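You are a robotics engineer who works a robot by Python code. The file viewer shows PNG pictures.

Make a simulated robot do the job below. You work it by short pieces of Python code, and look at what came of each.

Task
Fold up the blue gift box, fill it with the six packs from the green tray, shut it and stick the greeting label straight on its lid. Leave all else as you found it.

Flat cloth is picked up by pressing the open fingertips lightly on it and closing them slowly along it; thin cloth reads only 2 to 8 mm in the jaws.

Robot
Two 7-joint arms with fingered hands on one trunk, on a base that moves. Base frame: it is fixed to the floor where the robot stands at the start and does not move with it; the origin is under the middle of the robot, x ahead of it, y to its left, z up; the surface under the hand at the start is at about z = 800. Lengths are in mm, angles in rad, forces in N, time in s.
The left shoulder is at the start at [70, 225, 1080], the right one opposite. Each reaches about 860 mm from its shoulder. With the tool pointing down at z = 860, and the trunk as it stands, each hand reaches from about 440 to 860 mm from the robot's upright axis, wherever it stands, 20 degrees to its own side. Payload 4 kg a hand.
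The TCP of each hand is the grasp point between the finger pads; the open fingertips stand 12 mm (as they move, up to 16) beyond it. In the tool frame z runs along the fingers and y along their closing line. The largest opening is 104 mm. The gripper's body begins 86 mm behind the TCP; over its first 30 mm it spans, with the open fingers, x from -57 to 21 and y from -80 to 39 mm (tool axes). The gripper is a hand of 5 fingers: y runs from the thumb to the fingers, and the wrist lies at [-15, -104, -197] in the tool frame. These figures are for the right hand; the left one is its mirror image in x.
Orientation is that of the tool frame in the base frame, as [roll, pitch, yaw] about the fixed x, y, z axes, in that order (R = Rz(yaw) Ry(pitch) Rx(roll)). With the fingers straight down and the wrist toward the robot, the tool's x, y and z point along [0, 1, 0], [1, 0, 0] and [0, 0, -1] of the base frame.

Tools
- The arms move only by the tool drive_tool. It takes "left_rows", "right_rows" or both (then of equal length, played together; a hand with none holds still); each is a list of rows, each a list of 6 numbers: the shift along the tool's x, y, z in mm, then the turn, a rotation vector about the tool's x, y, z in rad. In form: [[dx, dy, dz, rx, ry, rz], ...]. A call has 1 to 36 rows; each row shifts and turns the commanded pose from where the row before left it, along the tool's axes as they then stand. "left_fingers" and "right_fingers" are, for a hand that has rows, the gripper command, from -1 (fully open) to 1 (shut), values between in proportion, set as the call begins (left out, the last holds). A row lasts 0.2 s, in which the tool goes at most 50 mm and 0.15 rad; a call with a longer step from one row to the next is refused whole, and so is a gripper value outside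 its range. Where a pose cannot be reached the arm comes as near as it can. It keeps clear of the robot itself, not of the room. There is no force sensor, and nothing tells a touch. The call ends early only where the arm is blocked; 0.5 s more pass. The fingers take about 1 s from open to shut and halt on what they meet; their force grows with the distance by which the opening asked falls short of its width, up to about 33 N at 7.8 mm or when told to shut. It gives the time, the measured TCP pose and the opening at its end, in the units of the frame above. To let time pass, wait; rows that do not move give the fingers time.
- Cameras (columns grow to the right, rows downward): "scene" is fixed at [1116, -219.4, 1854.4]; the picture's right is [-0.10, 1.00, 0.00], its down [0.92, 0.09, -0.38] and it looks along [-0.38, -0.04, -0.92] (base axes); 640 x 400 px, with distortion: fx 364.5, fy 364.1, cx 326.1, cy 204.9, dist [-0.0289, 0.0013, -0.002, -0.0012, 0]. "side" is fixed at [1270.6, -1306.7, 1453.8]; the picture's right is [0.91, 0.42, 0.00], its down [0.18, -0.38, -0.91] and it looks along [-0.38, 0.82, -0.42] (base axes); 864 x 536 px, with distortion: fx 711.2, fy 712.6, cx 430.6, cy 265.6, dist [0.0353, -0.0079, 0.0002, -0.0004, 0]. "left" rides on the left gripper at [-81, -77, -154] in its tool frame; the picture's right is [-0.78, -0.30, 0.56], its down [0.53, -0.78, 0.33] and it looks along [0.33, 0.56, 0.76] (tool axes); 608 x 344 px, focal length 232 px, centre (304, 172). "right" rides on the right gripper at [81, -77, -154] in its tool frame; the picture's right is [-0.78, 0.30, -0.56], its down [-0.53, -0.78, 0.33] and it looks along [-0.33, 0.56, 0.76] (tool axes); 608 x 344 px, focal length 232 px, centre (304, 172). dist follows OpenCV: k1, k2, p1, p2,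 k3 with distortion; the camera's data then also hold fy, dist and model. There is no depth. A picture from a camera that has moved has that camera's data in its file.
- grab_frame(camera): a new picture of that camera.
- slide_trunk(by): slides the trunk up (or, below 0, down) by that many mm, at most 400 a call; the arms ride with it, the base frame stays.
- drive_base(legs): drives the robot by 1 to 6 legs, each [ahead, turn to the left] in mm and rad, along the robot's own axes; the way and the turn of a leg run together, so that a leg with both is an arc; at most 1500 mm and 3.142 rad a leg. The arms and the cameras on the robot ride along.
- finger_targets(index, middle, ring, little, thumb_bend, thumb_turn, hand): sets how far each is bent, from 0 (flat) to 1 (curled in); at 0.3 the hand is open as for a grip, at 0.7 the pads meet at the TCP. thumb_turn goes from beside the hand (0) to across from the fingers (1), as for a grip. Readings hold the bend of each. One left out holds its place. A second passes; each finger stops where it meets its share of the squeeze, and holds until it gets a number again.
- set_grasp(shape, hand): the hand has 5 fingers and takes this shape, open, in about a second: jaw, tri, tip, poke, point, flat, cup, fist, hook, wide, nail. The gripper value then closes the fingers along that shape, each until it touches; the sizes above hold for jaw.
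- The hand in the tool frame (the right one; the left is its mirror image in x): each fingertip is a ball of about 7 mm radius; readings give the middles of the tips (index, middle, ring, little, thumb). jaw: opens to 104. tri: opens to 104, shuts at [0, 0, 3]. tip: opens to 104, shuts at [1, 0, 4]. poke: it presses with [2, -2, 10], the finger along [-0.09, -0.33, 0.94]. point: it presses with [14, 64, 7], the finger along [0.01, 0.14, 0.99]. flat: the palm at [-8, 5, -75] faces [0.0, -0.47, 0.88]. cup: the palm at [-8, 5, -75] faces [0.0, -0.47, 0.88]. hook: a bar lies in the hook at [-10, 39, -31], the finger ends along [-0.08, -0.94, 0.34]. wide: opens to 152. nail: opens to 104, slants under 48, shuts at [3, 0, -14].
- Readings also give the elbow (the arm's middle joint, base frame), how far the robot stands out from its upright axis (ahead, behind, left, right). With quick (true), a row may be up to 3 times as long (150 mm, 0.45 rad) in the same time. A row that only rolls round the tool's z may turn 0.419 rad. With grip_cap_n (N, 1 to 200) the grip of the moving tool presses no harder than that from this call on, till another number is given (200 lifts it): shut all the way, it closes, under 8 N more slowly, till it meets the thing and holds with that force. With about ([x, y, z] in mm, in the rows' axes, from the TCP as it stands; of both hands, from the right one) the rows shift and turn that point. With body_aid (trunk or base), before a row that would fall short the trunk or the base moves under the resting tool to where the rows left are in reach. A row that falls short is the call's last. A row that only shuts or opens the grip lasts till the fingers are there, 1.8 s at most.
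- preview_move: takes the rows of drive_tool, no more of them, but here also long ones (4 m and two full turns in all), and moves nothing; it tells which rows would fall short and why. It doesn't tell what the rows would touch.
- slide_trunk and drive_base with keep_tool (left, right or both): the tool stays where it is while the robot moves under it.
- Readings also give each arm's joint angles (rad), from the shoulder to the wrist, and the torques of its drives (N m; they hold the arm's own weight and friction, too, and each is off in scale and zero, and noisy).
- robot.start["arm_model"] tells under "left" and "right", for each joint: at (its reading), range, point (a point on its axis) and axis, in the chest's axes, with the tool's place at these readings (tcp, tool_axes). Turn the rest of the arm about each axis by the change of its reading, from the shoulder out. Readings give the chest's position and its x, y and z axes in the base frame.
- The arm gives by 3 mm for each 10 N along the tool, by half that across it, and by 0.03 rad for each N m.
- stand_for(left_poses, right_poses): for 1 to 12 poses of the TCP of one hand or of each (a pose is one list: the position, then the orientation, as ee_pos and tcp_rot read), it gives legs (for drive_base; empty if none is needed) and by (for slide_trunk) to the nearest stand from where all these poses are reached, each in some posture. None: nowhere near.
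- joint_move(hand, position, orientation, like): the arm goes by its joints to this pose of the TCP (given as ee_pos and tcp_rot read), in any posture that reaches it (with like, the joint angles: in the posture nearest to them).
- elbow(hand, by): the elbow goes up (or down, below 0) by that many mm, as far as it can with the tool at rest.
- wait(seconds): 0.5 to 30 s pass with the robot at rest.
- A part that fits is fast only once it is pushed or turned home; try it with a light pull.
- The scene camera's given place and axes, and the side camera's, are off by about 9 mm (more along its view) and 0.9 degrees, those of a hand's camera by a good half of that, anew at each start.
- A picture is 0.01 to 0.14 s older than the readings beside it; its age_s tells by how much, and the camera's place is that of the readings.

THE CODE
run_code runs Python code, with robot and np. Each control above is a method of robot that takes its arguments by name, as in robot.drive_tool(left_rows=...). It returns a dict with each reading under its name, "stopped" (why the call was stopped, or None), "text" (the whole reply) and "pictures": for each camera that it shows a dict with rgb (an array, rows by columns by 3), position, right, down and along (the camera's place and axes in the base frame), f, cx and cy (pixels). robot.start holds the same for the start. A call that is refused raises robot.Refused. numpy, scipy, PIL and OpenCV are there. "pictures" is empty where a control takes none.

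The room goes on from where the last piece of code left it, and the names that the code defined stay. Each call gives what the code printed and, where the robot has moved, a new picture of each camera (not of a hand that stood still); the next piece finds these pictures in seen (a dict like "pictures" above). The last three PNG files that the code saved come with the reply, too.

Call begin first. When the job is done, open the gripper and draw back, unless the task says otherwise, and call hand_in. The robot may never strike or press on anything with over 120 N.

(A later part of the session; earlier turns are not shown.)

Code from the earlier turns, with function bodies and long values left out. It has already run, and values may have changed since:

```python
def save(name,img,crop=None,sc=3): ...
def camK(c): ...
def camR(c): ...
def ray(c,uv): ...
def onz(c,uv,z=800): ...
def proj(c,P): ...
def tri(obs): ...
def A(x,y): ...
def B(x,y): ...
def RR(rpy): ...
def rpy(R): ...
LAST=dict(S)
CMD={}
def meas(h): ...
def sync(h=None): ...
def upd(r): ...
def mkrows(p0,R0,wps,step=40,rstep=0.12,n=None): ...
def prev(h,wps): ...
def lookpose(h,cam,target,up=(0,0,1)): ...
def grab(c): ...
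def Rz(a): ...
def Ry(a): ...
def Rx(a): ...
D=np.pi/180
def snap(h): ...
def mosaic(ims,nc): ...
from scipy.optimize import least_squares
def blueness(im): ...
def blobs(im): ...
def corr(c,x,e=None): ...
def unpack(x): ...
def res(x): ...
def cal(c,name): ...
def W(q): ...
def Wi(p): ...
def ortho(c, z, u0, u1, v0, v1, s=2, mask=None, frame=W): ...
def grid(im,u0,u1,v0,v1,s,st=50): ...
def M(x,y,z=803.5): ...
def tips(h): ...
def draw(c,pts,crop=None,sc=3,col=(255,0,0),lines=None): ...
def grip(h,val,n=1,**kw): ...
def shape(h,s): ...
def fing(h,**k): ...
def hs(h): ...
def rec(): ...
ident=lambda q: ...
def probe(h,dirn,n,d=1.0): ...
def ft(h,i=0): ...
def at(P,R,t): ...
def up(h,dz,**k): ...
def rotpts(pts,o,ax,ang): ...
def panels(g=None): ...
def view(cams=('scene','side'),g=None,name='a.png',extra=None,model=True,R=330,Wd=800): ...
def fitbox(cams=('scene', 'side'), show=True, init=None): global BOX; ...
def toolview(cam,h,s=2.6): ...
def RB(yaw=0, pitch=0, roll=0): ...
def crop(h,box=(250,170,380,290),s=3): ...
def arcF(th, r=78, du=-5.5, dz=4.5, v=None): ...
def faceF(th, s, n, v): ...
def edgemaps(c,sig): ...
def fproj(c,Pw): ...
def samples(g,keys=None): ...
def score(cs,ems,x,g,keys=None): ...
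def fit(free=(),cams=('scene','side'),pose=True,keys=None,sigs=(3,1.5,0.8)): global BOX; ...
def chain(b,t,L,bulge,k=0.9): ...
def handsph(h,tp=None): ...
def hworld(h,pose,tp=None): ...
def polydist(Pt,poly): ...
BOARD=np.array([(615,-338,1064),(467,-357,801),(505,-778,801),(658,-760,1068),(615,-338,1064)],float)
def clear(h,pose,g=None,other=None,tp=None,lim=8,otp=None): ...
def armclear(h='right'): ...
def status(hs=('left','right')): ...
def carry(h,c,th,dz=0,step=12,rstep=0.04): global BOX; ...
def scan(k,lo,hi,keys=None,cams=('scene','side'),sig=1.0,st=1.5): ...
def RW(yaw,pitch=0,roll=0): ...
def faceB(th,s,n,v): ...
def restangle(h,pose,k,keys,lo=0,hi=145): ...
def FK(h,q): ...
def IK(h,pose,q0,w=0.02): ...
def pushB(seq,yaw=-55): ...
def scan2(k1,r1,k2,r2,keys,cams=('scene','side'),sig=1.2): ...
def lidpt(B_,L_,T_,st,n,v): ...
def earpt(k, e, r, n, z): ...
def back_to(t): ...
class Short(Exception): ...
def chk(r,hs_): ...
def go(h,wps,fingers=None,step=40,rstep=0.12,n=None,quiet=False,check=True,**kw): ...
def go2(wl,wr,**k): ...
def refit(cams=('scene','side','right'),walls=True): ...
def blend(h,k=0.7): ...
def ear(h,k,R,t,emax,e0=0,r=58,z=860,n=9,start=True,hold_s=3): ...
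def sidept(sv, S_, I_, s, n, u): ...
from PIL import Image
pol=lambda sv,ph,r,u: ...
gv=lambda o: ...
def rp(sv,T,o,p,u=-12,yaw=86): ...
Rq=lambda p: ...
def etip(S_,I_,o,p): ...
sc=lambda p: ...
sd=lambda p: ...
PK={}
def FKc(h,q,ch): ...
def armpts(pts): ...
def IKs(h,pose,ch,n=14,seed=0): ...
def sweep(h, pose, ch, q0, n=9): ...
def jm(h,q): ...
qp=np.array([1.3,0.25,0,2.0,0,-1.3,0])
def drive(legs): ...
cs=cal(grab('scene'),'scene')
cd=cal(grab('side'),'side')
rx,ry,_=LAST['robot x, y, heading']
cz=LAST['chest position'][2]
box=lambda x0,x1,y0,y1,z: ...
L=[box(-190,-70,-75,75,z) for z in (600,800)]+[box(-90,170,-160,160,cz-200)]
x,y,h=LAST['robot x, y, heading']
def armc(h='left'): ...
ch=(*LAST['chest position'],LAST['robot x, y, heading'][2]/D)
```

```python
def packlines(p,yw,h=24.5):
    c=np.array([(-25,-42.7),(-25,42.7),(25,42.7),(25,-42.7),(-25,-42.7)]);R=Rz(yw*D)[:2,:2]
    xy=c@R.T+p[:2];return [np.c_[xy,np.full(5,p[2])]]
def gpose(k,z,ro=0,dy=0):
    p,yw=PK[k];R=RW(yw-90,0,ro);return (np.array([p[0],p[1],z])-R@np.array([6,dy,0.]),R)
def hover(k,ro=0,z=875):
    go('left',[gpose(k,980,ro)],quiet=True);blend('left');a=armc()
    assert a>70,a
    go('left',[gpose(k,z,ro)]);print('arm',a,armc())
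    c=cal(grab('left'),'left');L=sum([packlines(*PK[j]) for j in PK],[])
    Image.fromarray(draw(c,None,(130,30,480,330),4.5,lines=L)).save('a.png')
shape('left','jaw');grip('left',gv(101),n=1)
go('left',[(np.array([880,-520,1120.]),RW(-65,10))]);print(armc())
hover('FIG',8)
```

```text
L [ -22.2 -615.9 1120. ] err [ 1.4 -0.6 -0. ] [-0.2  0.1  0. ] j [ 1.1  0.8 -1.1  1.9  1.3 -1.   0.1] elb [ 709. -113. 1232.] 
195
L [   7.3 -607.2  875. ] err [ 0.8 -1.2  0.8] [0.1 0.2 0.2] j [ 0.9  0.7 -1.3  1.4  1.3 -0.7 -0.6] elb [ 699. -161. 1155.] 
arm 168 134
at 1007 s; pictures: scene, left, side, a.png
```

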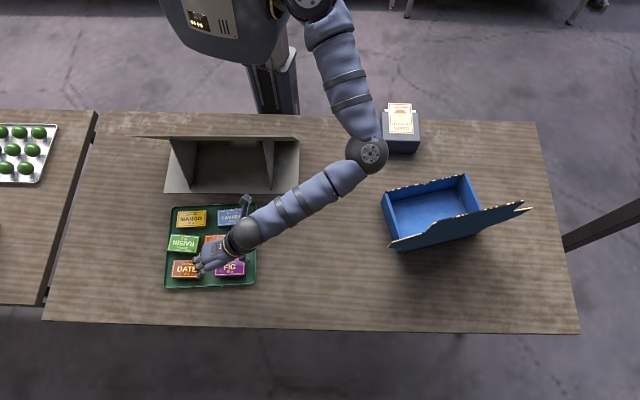

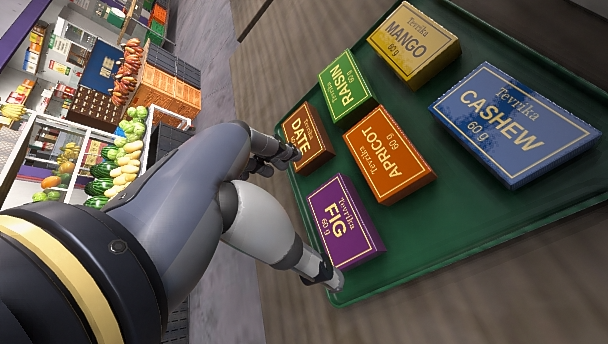

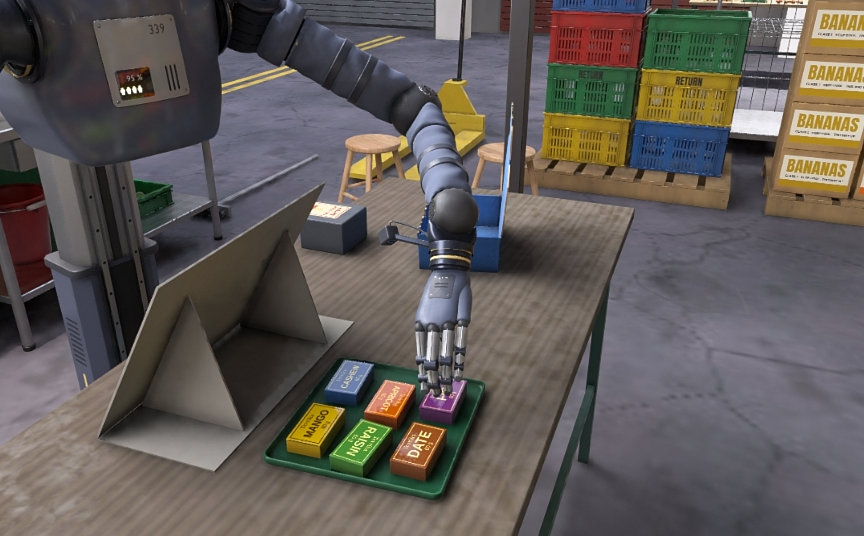

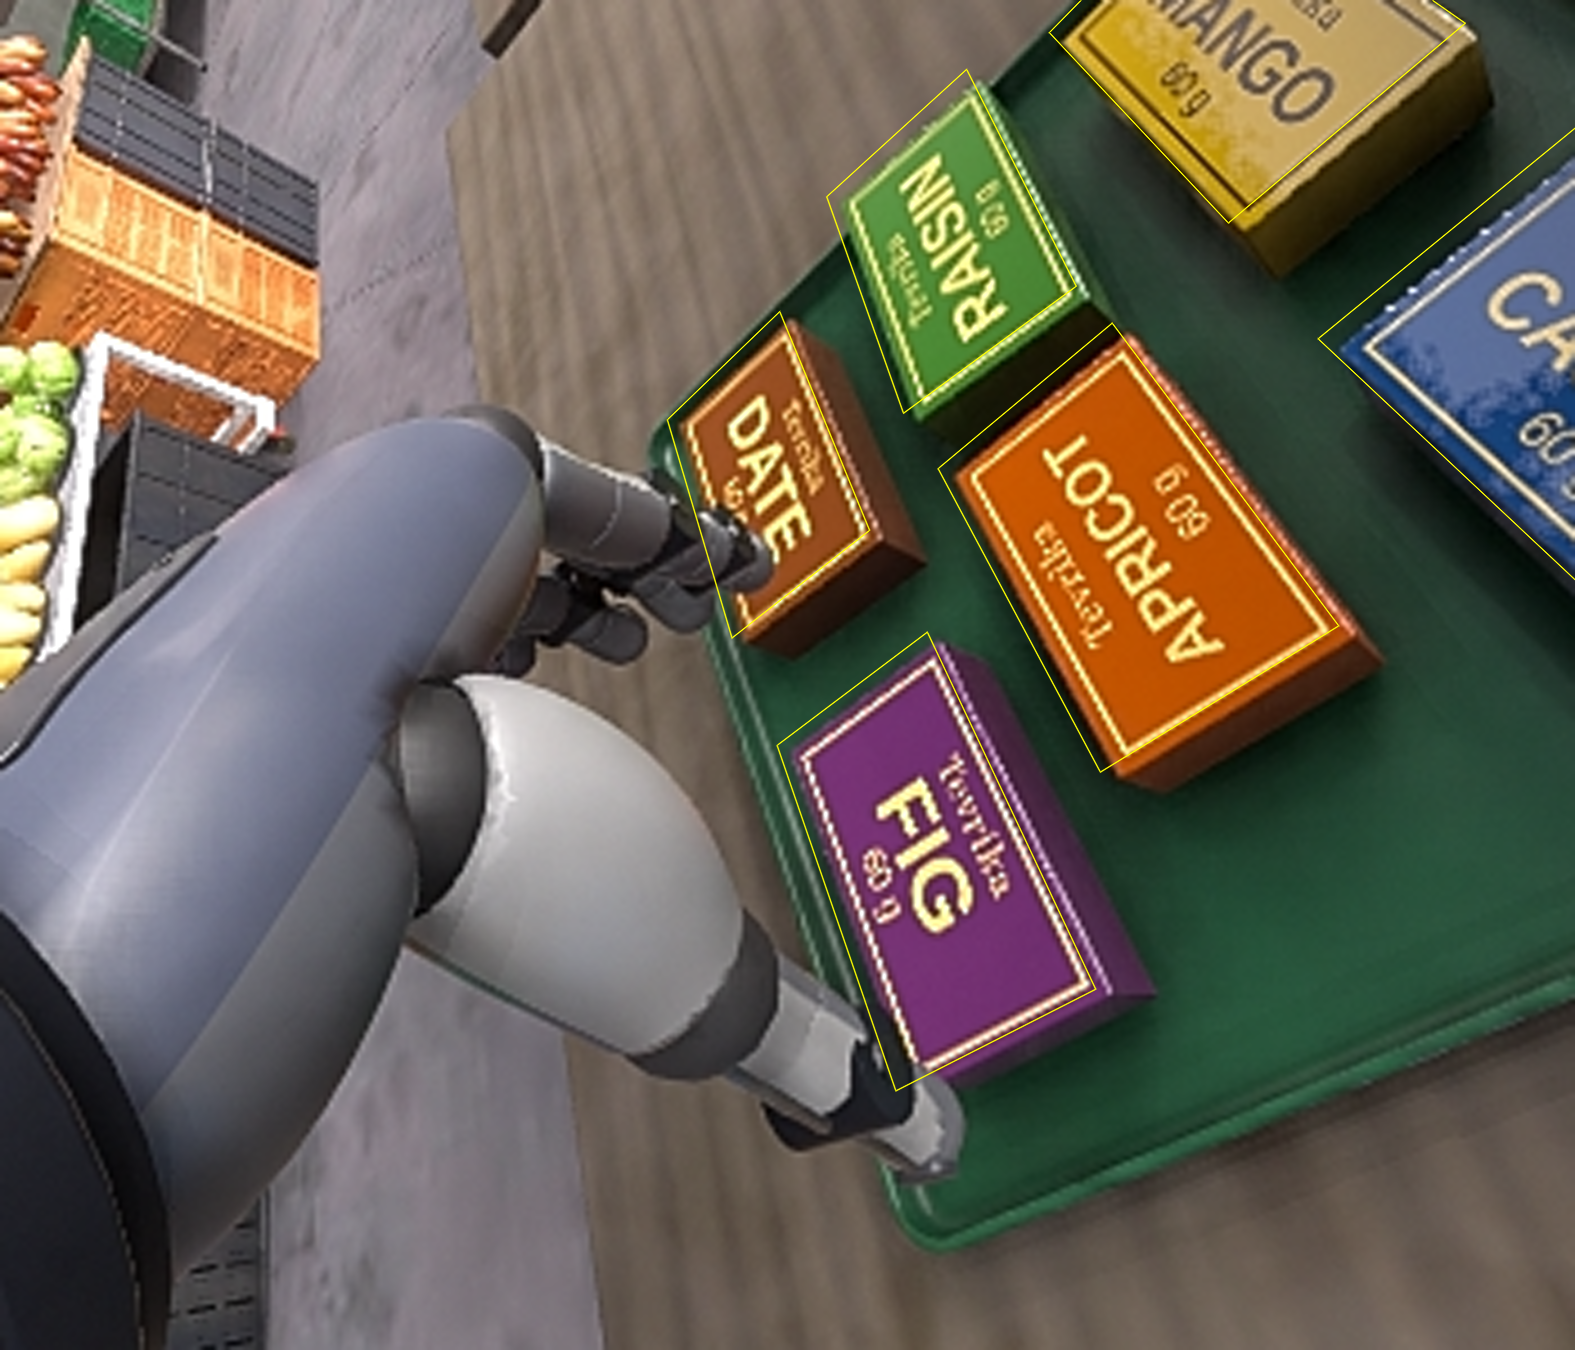

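```python
c=cal(grab('left'),'left');cv_=lambda p:(np.array(p,float)+.5)/4.5-.5+(130,30)
ob={'FIG':[(940,642),(1113,993),None,(790,753)],'APRICOT':[(1127,333),(1355,632),(1117,776),(955,478)],'RAISIN':[(980,80),(1092,297),(917,420),(840,207)],'DATE':[(792,322),(882,540),(745,640),(678,428)],'MANGO':[None,(1480,35),(1245,235),(1063,42)],'CASHEW':[None,None,None,(1340,348)]}
def f(d):
    r=[]
    for k,o in ob.items():
        P=packlines(*PK[k])[0][:4]+d
        for p,q in zip(P,o):
            if q: r+=list(proj(c,p)[0]-cv_(q))
    return r
s=least_squares(f,np.zeros(3));print(s.x.round(1),np.std(s.fun))
s2=least_squares(lambda d:f(np.r_[d,0]),np.zeros(2));print(s2.x.round(1),np.std(s2.fun))
```

```text
[-1.3  1.5 -4.1] 0.4681284252535601
[-2.   3.8] 1.1185498415340438
at 1007 s; pictures: none, as the robot has not moved
```

```python
for k in PK: PK[k]=(np.r_[PK[k][0][:2]+(-1.3,1.5),825.0],PK[k][1])
def take(k,ro=0,z=818.5,dy=0):
    go('left',[gpose(k,840,ro,dy)],step=20,quiet=True)
    go('left',[gpose(k,z,ro,dy)],step=8)
    p,R=meas('left');e=p-CMD['left'][0];assert e[2]<3.5,e
    grip('left',gv(72),n=4,grip_cap_n=10);hs('left')
    up('left',16,step=8,quiet=True);up('left',55,quiet=True);hs('left');print('arm',armc())
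take('FIG',8)
c=cal(grab('left'),'left');Image.fromarray(draw(c,None,(130,30,480,330),4.5)).save('a.png')
```

```text
L [   6.  -605.   817.7] err [ 0.2 -0.8  0. ] [0.1 0.2 0.2] j [ 0.8  0.6 -1.3  1.3  1.3 -0.6 -0.7] elb [ 693. -181. 1129.] 
left jaw 87.8 [0.38, 0.38, 0.39, 0.42, 0.36, 0.98] [[-6.3, 48.5, 4.0], [11.5, 48.9, 3.4], [28.0, 48.5, 0.1], [42.7, 46.5, -13.7], [-1.6, -48.6, 4.5]]
left jaw 87.8 [0.38, 0.38, 0.39, 0.41, 0.36, 0.98] [[-6.3, 48.5, 4.0], [11.5, 48.9, 3.4], [25.9, 48.1, 0.3], [42.7, 46.5, -13.7], [-1.6, -48.6, 4.5]]
arm 140
at 1012 s; pictures: scene, left, side, a.png
```

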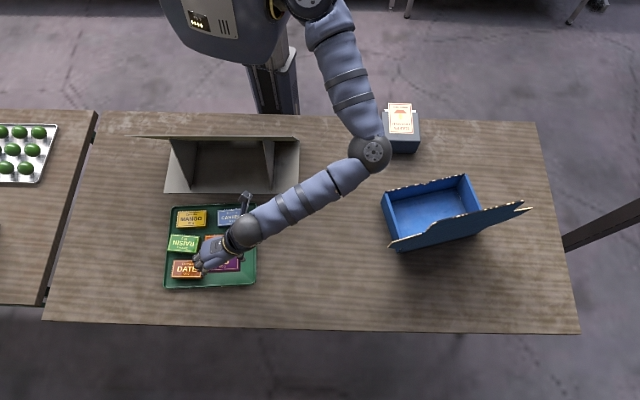

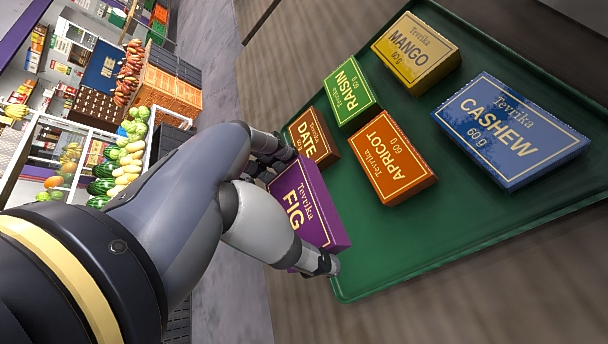

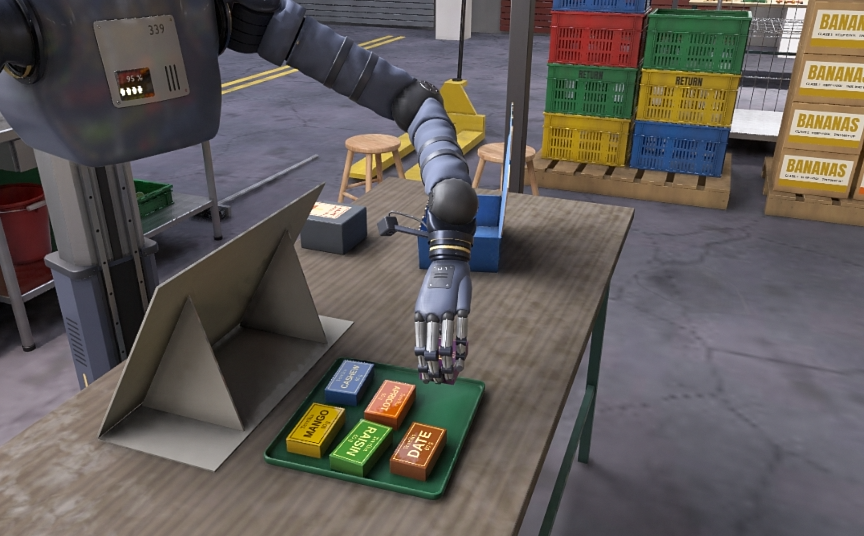

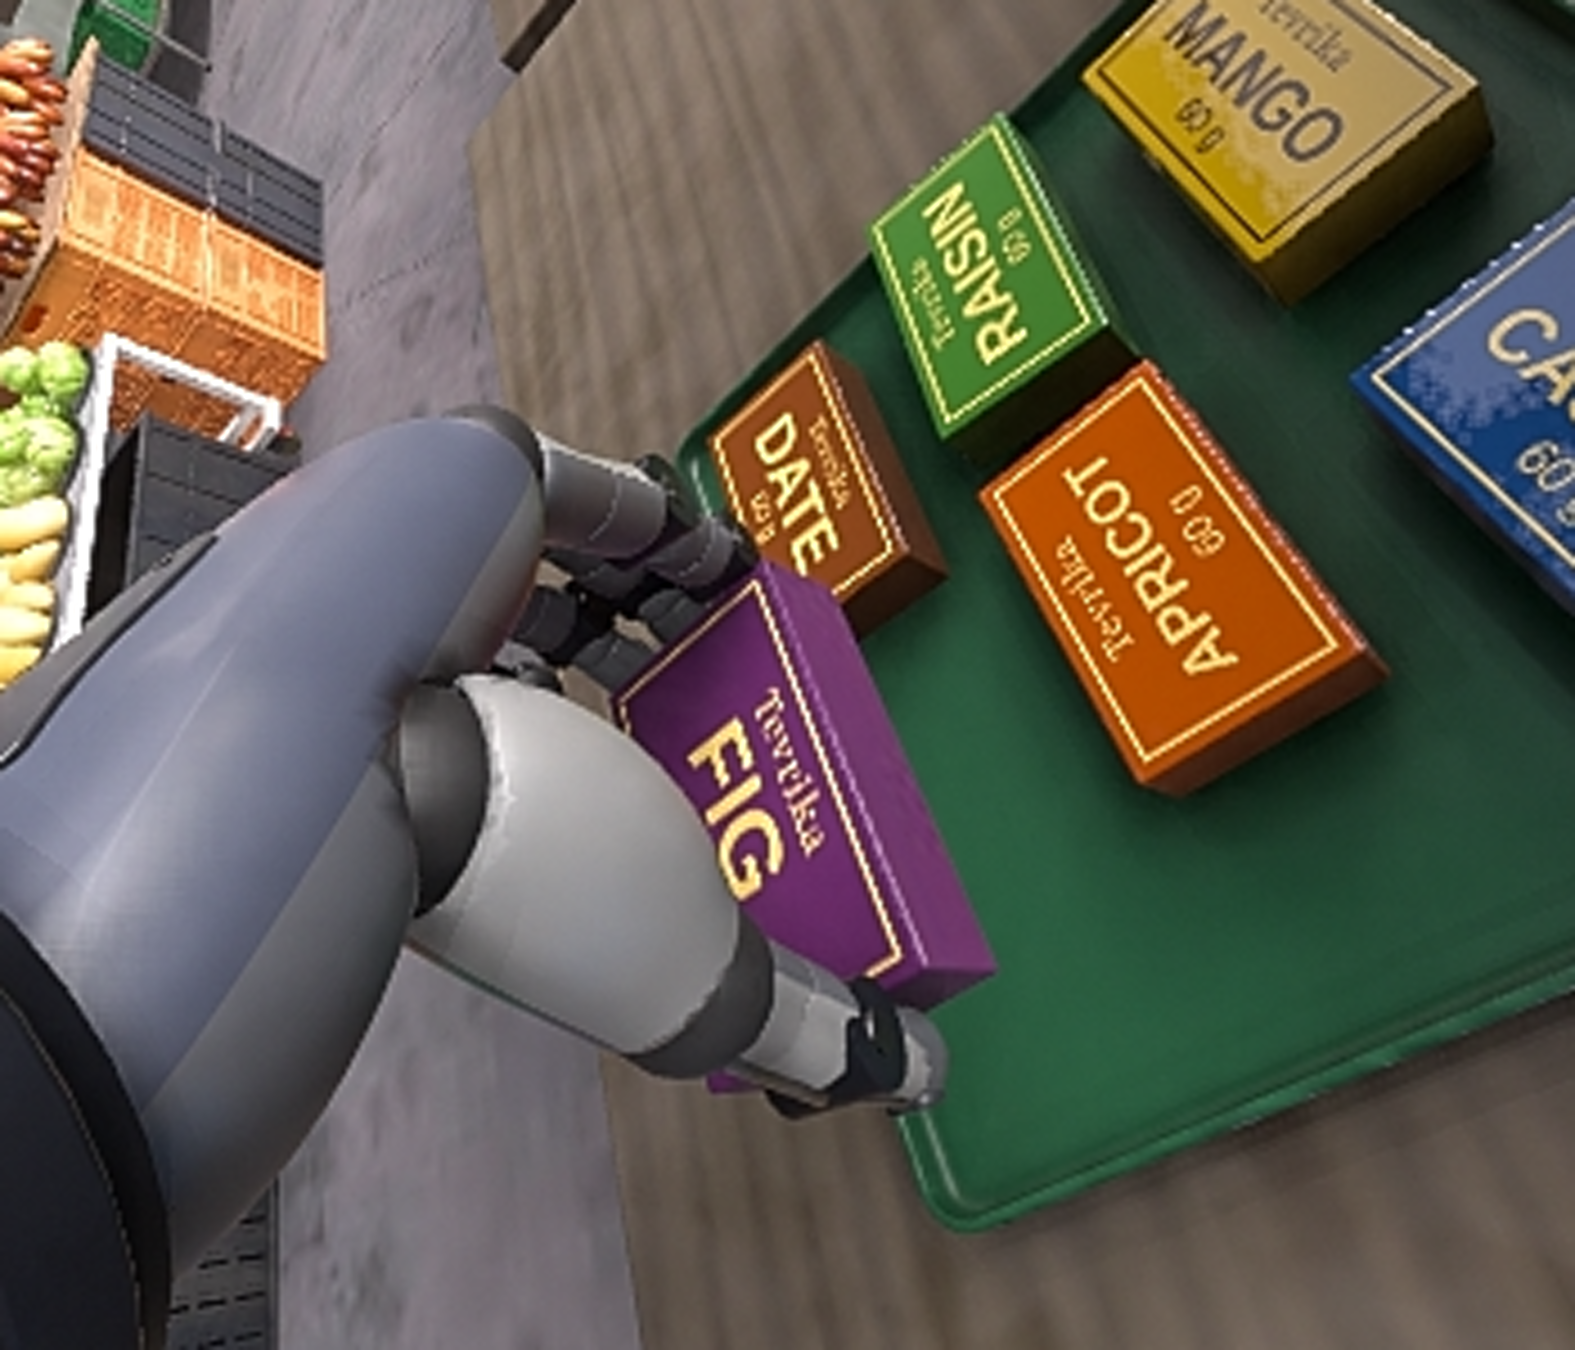

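```python
def turn_to(deg):
    x,y,h=LAST['robot x, y, heading'];drive([[0,deg*D-h]])
def ppose(u,v,z,ro=0):
    R=RB(0,0,ro);return (W((u,v,z))-R@np.array([6,0,0.]),R)
def carry_over(v,ro=0,u=-3):
    p,R=CMD['left']
    go('left',[(np.array([max(p[0],800),p[1]+40,940.]),R),(np.array([830,-380,950.]),RW(-55,0,ro)),(np.array([800,-285,950.]),RW(-14,0,ro))],quiet=True);print('arm',armc())
    turn_to(20)
    go('left',[ppose(u-8,v,935,ro)],quiet=True);blend('left')
    go('left',[ppose(u,v,910,ro)])
    c=cal(grab('left'),'left');Image.fromarray(draw(c,None,None,2.8,lines=[W(p) for p in panels().values()])).save('a.png')
carry_over(-54,8)
for u in (-6,-3,0,3): print(u,clear('left',ppose(u,-54,818,8),lim=12))
hs('left')
```

```text
arm 85
[330.9, -502.3, 0.348] None
L [ -5.  -59.8 909.1] err [-2.   0.2 -0.1] [-0.5 -0.  -0.2] j [ 0.6  1.1 -1.   1.8  0.5 -0.9  0.8] elb [ 329.   33. 1186.] 
-6 {'base:i3': 1, 'base:t3': 2, 'base:m3': 5, 'base:r3': 10, 'tab:i3': 4, 'tab:t3': 5, 'tab:m3': 8}
-3 {'base:i3': 1, 'base:t3': 2, 'base:m3': 5, 'base:r3': 10, 'tab:i3': 4, 'tab:t3': 5, 'tab:m3': 8}
0 {'base:i3': 1, 'base:t3': 2, 'base:m3': 5, 'base:r3': 10, 'tab:i3': 4, 'tab:t3': 5, 'tab:m3': 8}
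3 {'base:i3': 1, 'base:t3': 2, 'base:m3': 5, 'base:r3': 10, 'B:l2': 12, 'B:l3': 12, 'B:m2': 12, 'B:m3': 12, 'B:m1': 12, 'tab:i3': 4, 'tab:t3': 5, 'tab:m3': 8}
left jaw 87.9 [0.38, 0.38, 0.39, 0.41, 0.36, 0.98] [[-6.6, 48.6, 4.9], [11.5, 48.9, 3.4], [27.9, 48.6, 0.3], [42.7, 46.5, -13.7], [-1.6, -48.6, 4.5]]
at 1019 s; pictures: scene, right, left, side, a.png
```

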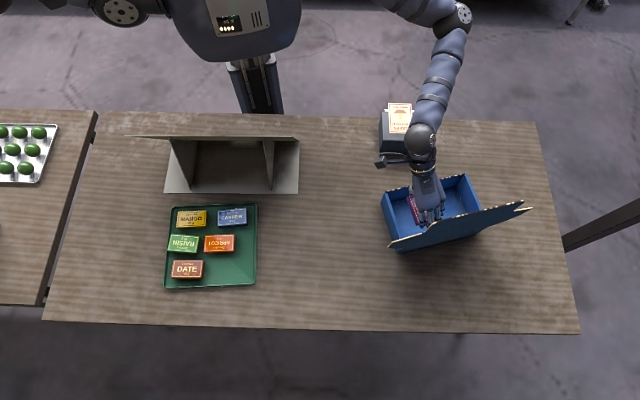

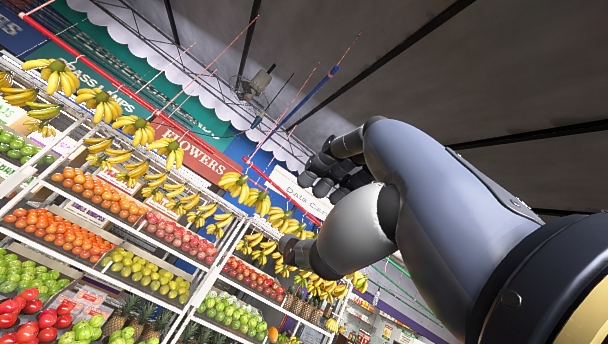

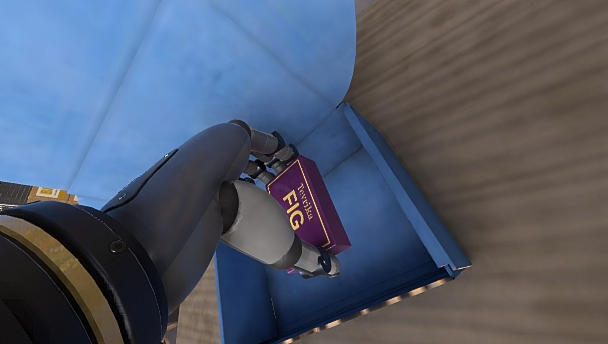

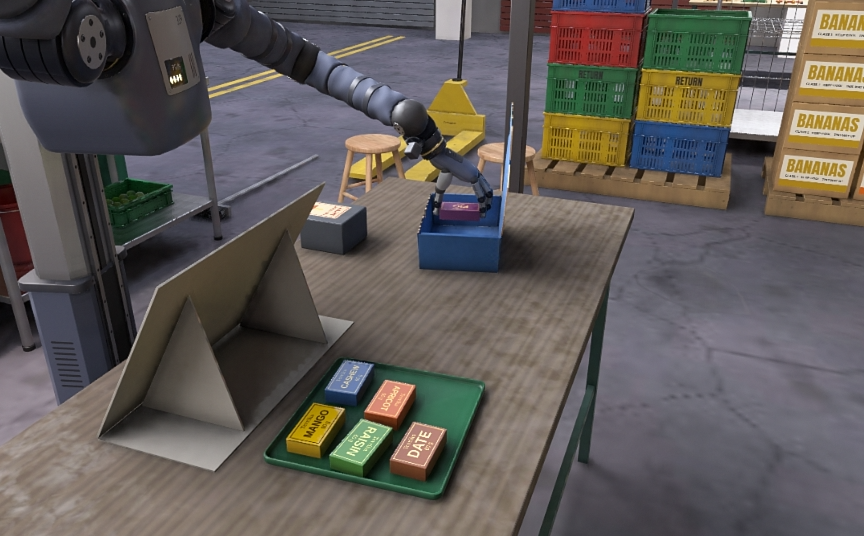

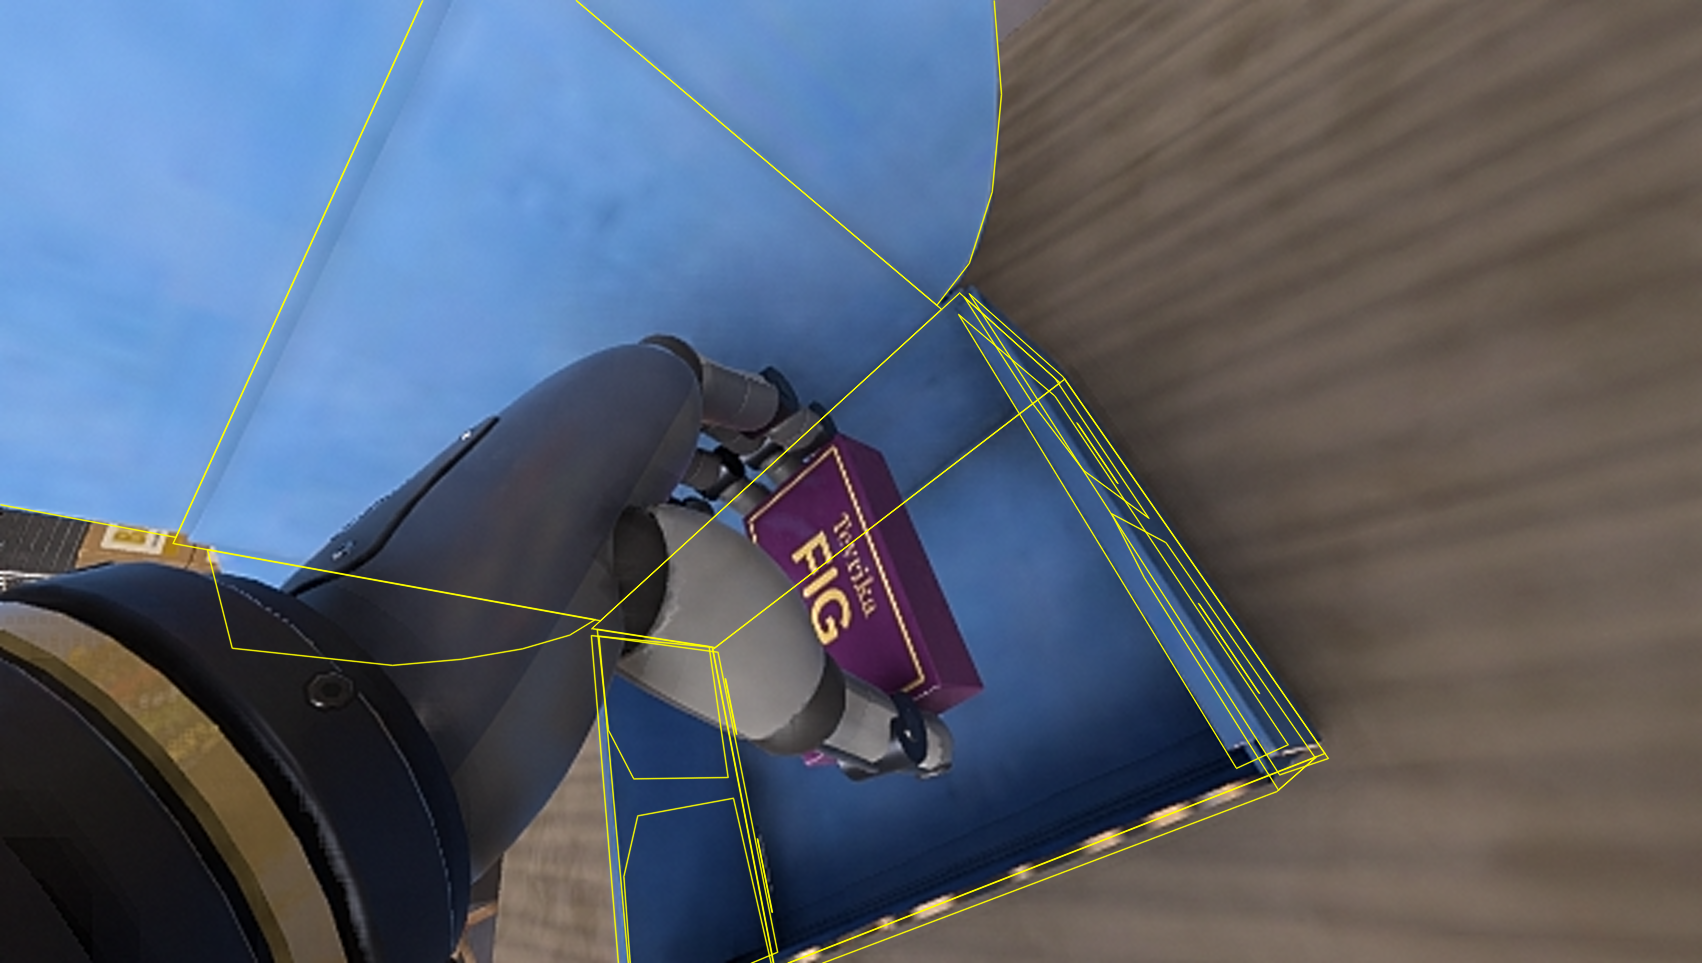

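```python
def put(v,z,ro=0,u=1):
    go('left',[ppose(u,v,z+16,ro)],step=20,quiet=True)
    go('left',[ppose(u,v,z+3,ro)],step=6)
    go('left',[ppose(u,v,z,ro)],step=3)
    grip('left',gv(99),n=2)
    go('left',[ppose(u,v,z+20,ro)],step=10,quiet=True)
    go('left',[ppose(u-3,v,910,ro),ppose(u-25,v,945,ro)],quiet=True)
    c=cal(grab('left'),'left');Image.fromarray(draw(c,None,None,2.8)).save('a.png')
put(-54,817,8)
```

```text
L [  1.9 -59.9 819.9] err [0.9 0.  0.7] [-0.3  0.1 -0.1] j [ 0.5  0.9 -1.   1.5  0.4 -0.8  0.8] elb [ 347.    9. 1145.] 
L [  1.  -60.7 818.4] err [-0.  -0.7  2.2] [-0.2  0.  -0.1] j [ 0.5  0.9 -1.   1.5  0.4 -0.7  0.8] elb [ 346.    4. 1143.]
at 1025 s; pictures: scene, left, side, a.png
```

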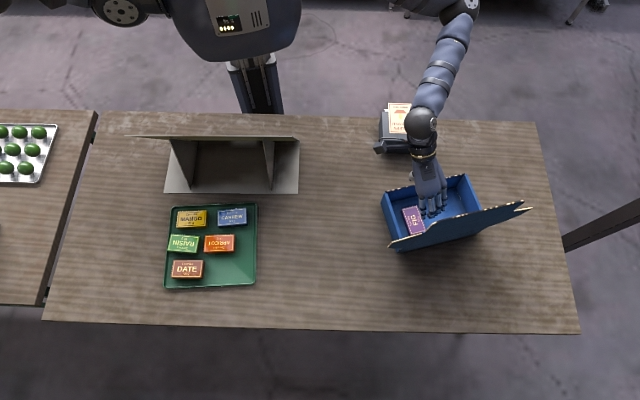

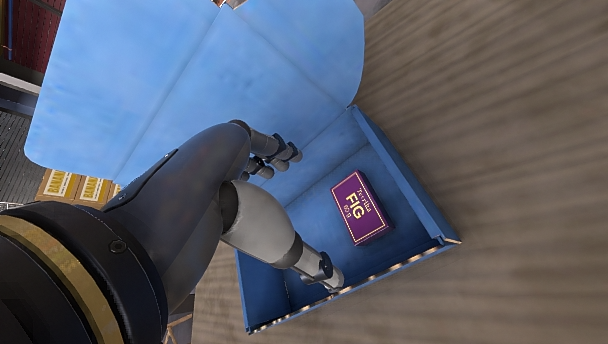

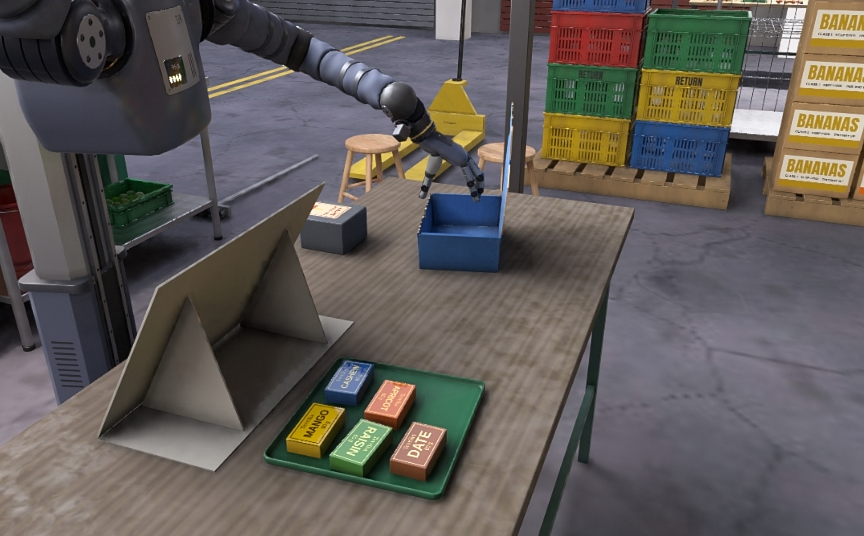

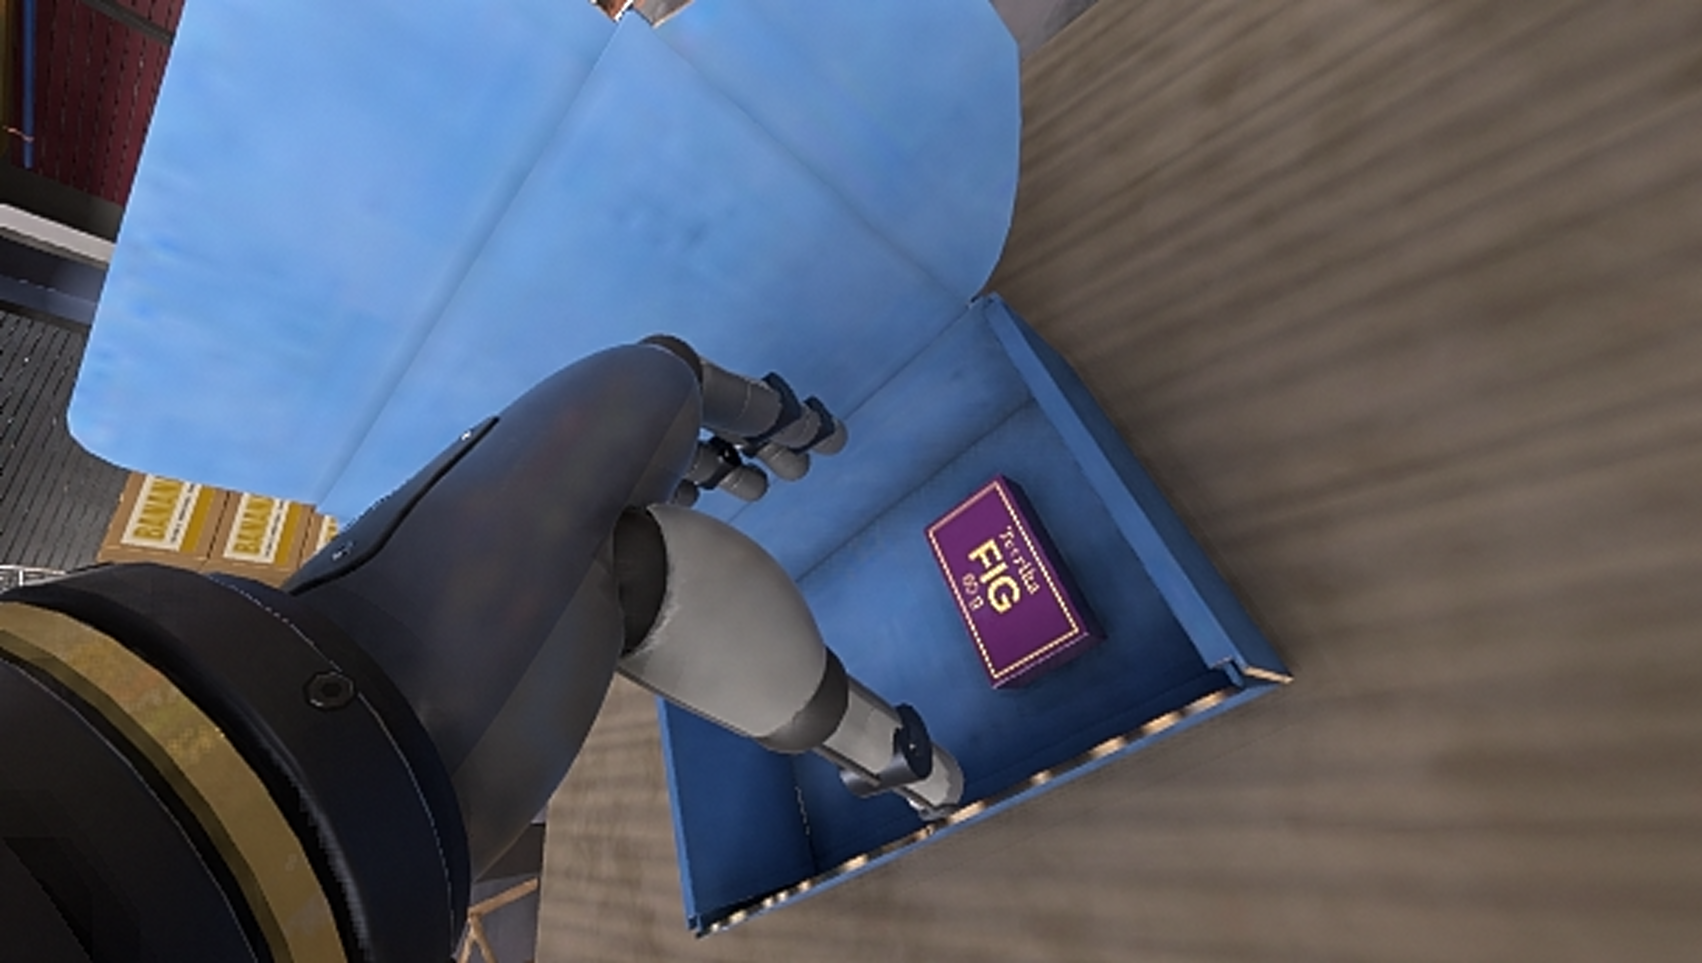

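```python
def back(ro=0):
    x,y,h=LAST['robot x, y, heading'];d=h+12*D
    p=np.array([x,y,0])+Rz(d)@(np.array([800,-285,960.])-(x,y,0))
    go('left',[(p,RW(-14+d/D,0,ro))],quiet=True)
    turn_to(-12);grip('left',gv(101),n=1)
    go('left',[(np.array([835,-385,975.]),RW(-58,0,ro))],quiet=True);print('arm',armc())
del PK['FIG']
back();hover('CASHEW',0)
print(clear('left',gpose('CASHEW',818),lim=60))
```

```text
[334.8, -503.1, -0.211] None
arm 160
L [-141.8 -576.9  874.6] err [-0.  -0.3 -0.4] [0.2 0.2 0.1] j [ 0.6  0.7 -1.3  1.9  0.9 -0.8 -0.1] elb [ 648. -131. 1127.] 
arm 105 55
{'tab:i3': 7, 'tab:m3': 7, 'tab:t3': 9, 'tab:r3': 11, 'tab:m2': 23, 'tab:i2': 24, 'tab:r2': 27, 'tab:l3': 30, 'tab:t2': 31, 'tab:l2': 43, 'tab:m1': 47, 'tab:i1': 48, 'tab:r1': 51, 'tab:t1': 59, 'board:cam': 31, 'board:camarm': 49}
at 1033 s; pictures: scene, right, left, side, a.png
```

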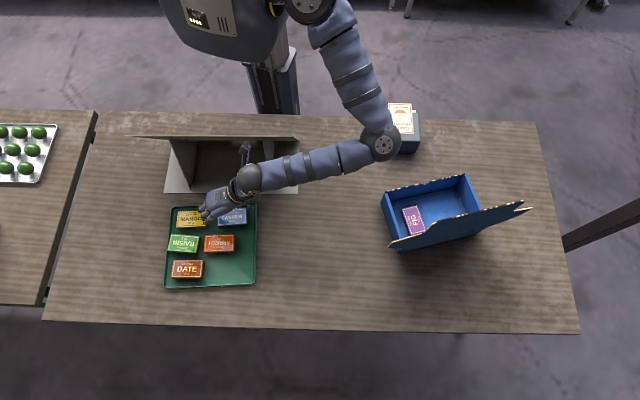

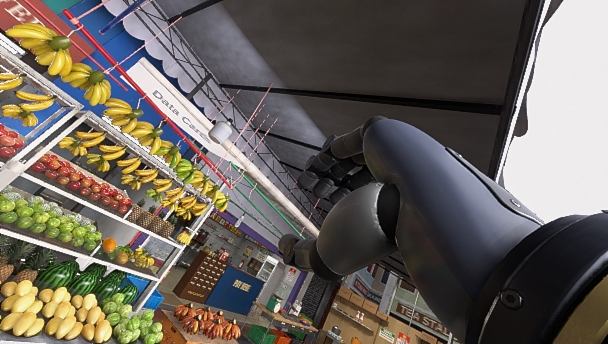

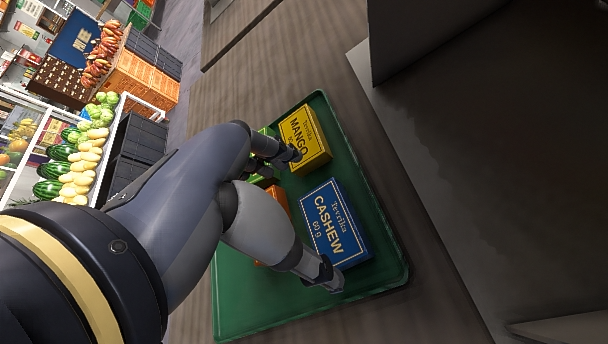

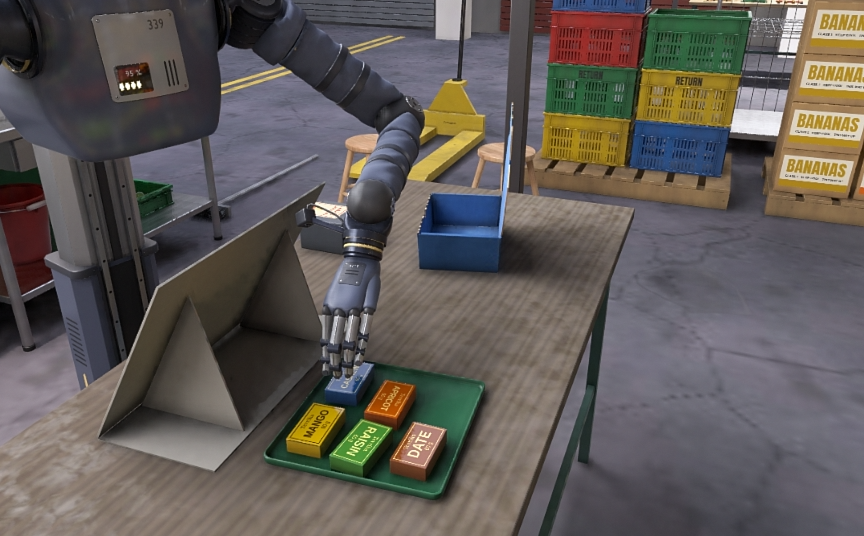

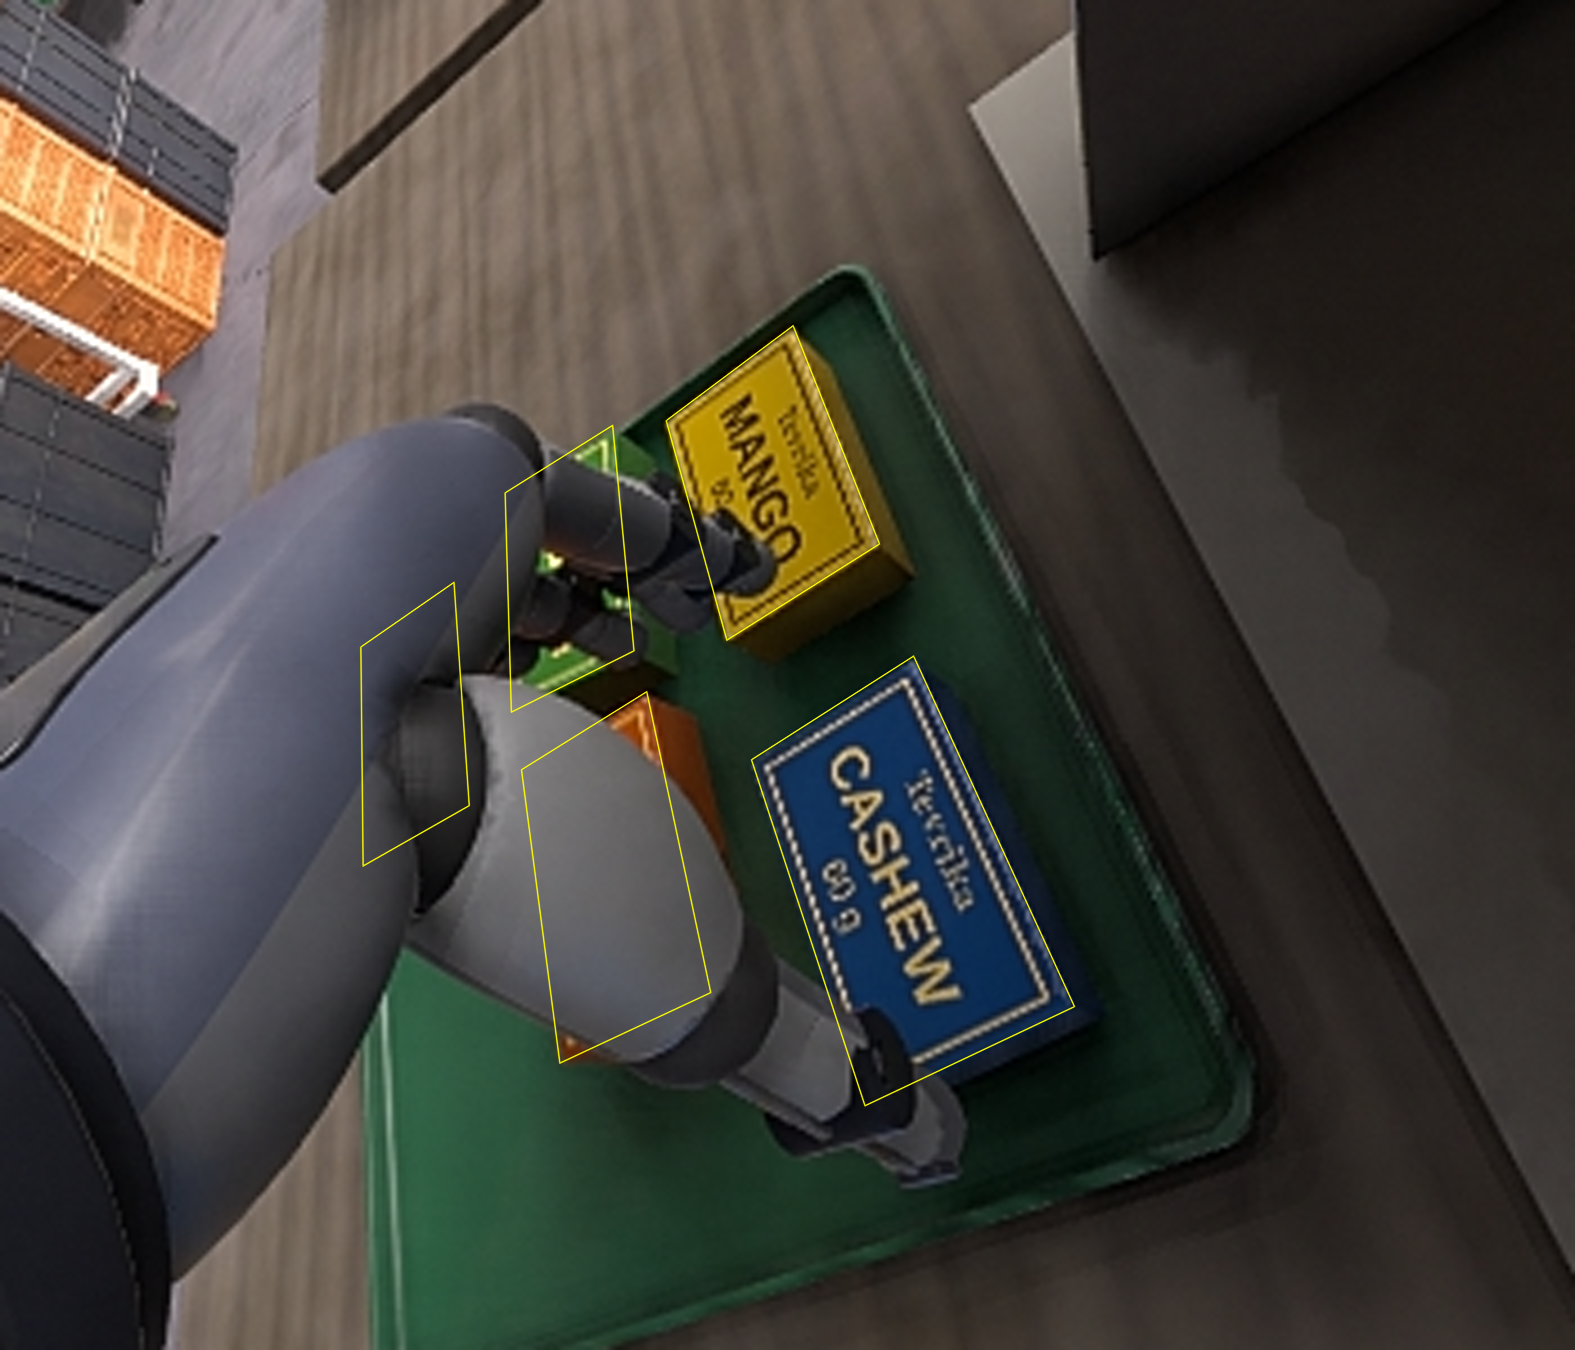

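```python
def elb(by):
    upd(robot.elbow(hand='left',by=by));print('elbow',LAST['left_elbow'],armc())
def take(k,ro=0,z=818.5,dy=0):
    go('left',[gpose(k,840,ro,dy)],step=20,quiet=True);a=armc();print('arm',a);assert a>30
    go('left',[gpose(k,z,ro,dy)],step=8)
    p,R=meas('left');e=p-CMD['left'][0];assert e[2]<3.5,e
    grip('left',gv(72),n=4,grip_cap_n=10)
    up('left',16,step=8,quiet=True);up('left',26,quiet=True)
    p,R=CMD['left'];go('left',[(np.array([max(p[0],825),p[1],p[2]+15]),R)],quiet=True);hs('left');print('arm',armc())
    assert 80<LAST['left_opening']<93
def carry_over(v,ro=0,u=-3,look=True):
    p,R=CMD['left']
    go('left',[(np.array([max(p[0],835),p[1]+20,945.]),R),(np.array([845,-385,955.]),RW(-58,0,ro)),(np.array([815,-280,955.]),RW(-14,0,ro))],quiet=True);print('arm',armc())
    turn_to(20)
    go('left',[ppose(u-8,v,940,ro)],quiet=True);blend('left')
    go('left',[ppose(u,v,910,ro)])
elb(60)
take('CASHEW')
carry_over(0)
put(0,817.5);del PK['CASHEW']
```

```text
elbow [699.2, -134.8, 1184.6] 74
arm 67
L [-141.9 -577.5  818.7] err [-0.1 -0.9  0.2] [0.1 0.1 0.1] j [ 0.9  0.7 -1.7  1.7  0.9 -0.5  0.1] elb [ 692. -149. 1158.] 
left jaw 84.8 [0.36, 0.37, 0.38, 0.39, 0.39, 0.99] [[-5.8, 49.9, 4.6], [11.2, 50.3, 4.0], [27.8, 50.5, -0.1], [42.4, 47.7, -15.1], [-0.4, -46.5, 4.4]]
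arm 127
arm 116
[337.8, -499.5, 0.347] None
L [ -1.3  -6.6 910.1] err [ 1.7 -0.6  0.1] [ 0.  -0.1 -0.1] j [ 1.   1.2 -1.5  1.6  0.8 -0.6  0.8] elb [ 326.   54. 1255.] 
L [  0.9  -6.5 821.1] err [-0.1 -0.5  0.6] [ 0.1 -0.2 -0.1] j [ 0.8  1.1 -1.5  1.4  0.6 -0.4  0.9] elb [ 354.   40. 1207.] 
L [  1.8  -6.1 818.1] err [ 0.8 -0.1  0.6] [ 0.1 -0.2 -0.1] j [ 0.8  1.1 -1.5  1.4  0.6 -0.4  0.9] elb [ 356.   40. 1209.]
at 1054 s; pictures: scene, right, left, side, a.png
```

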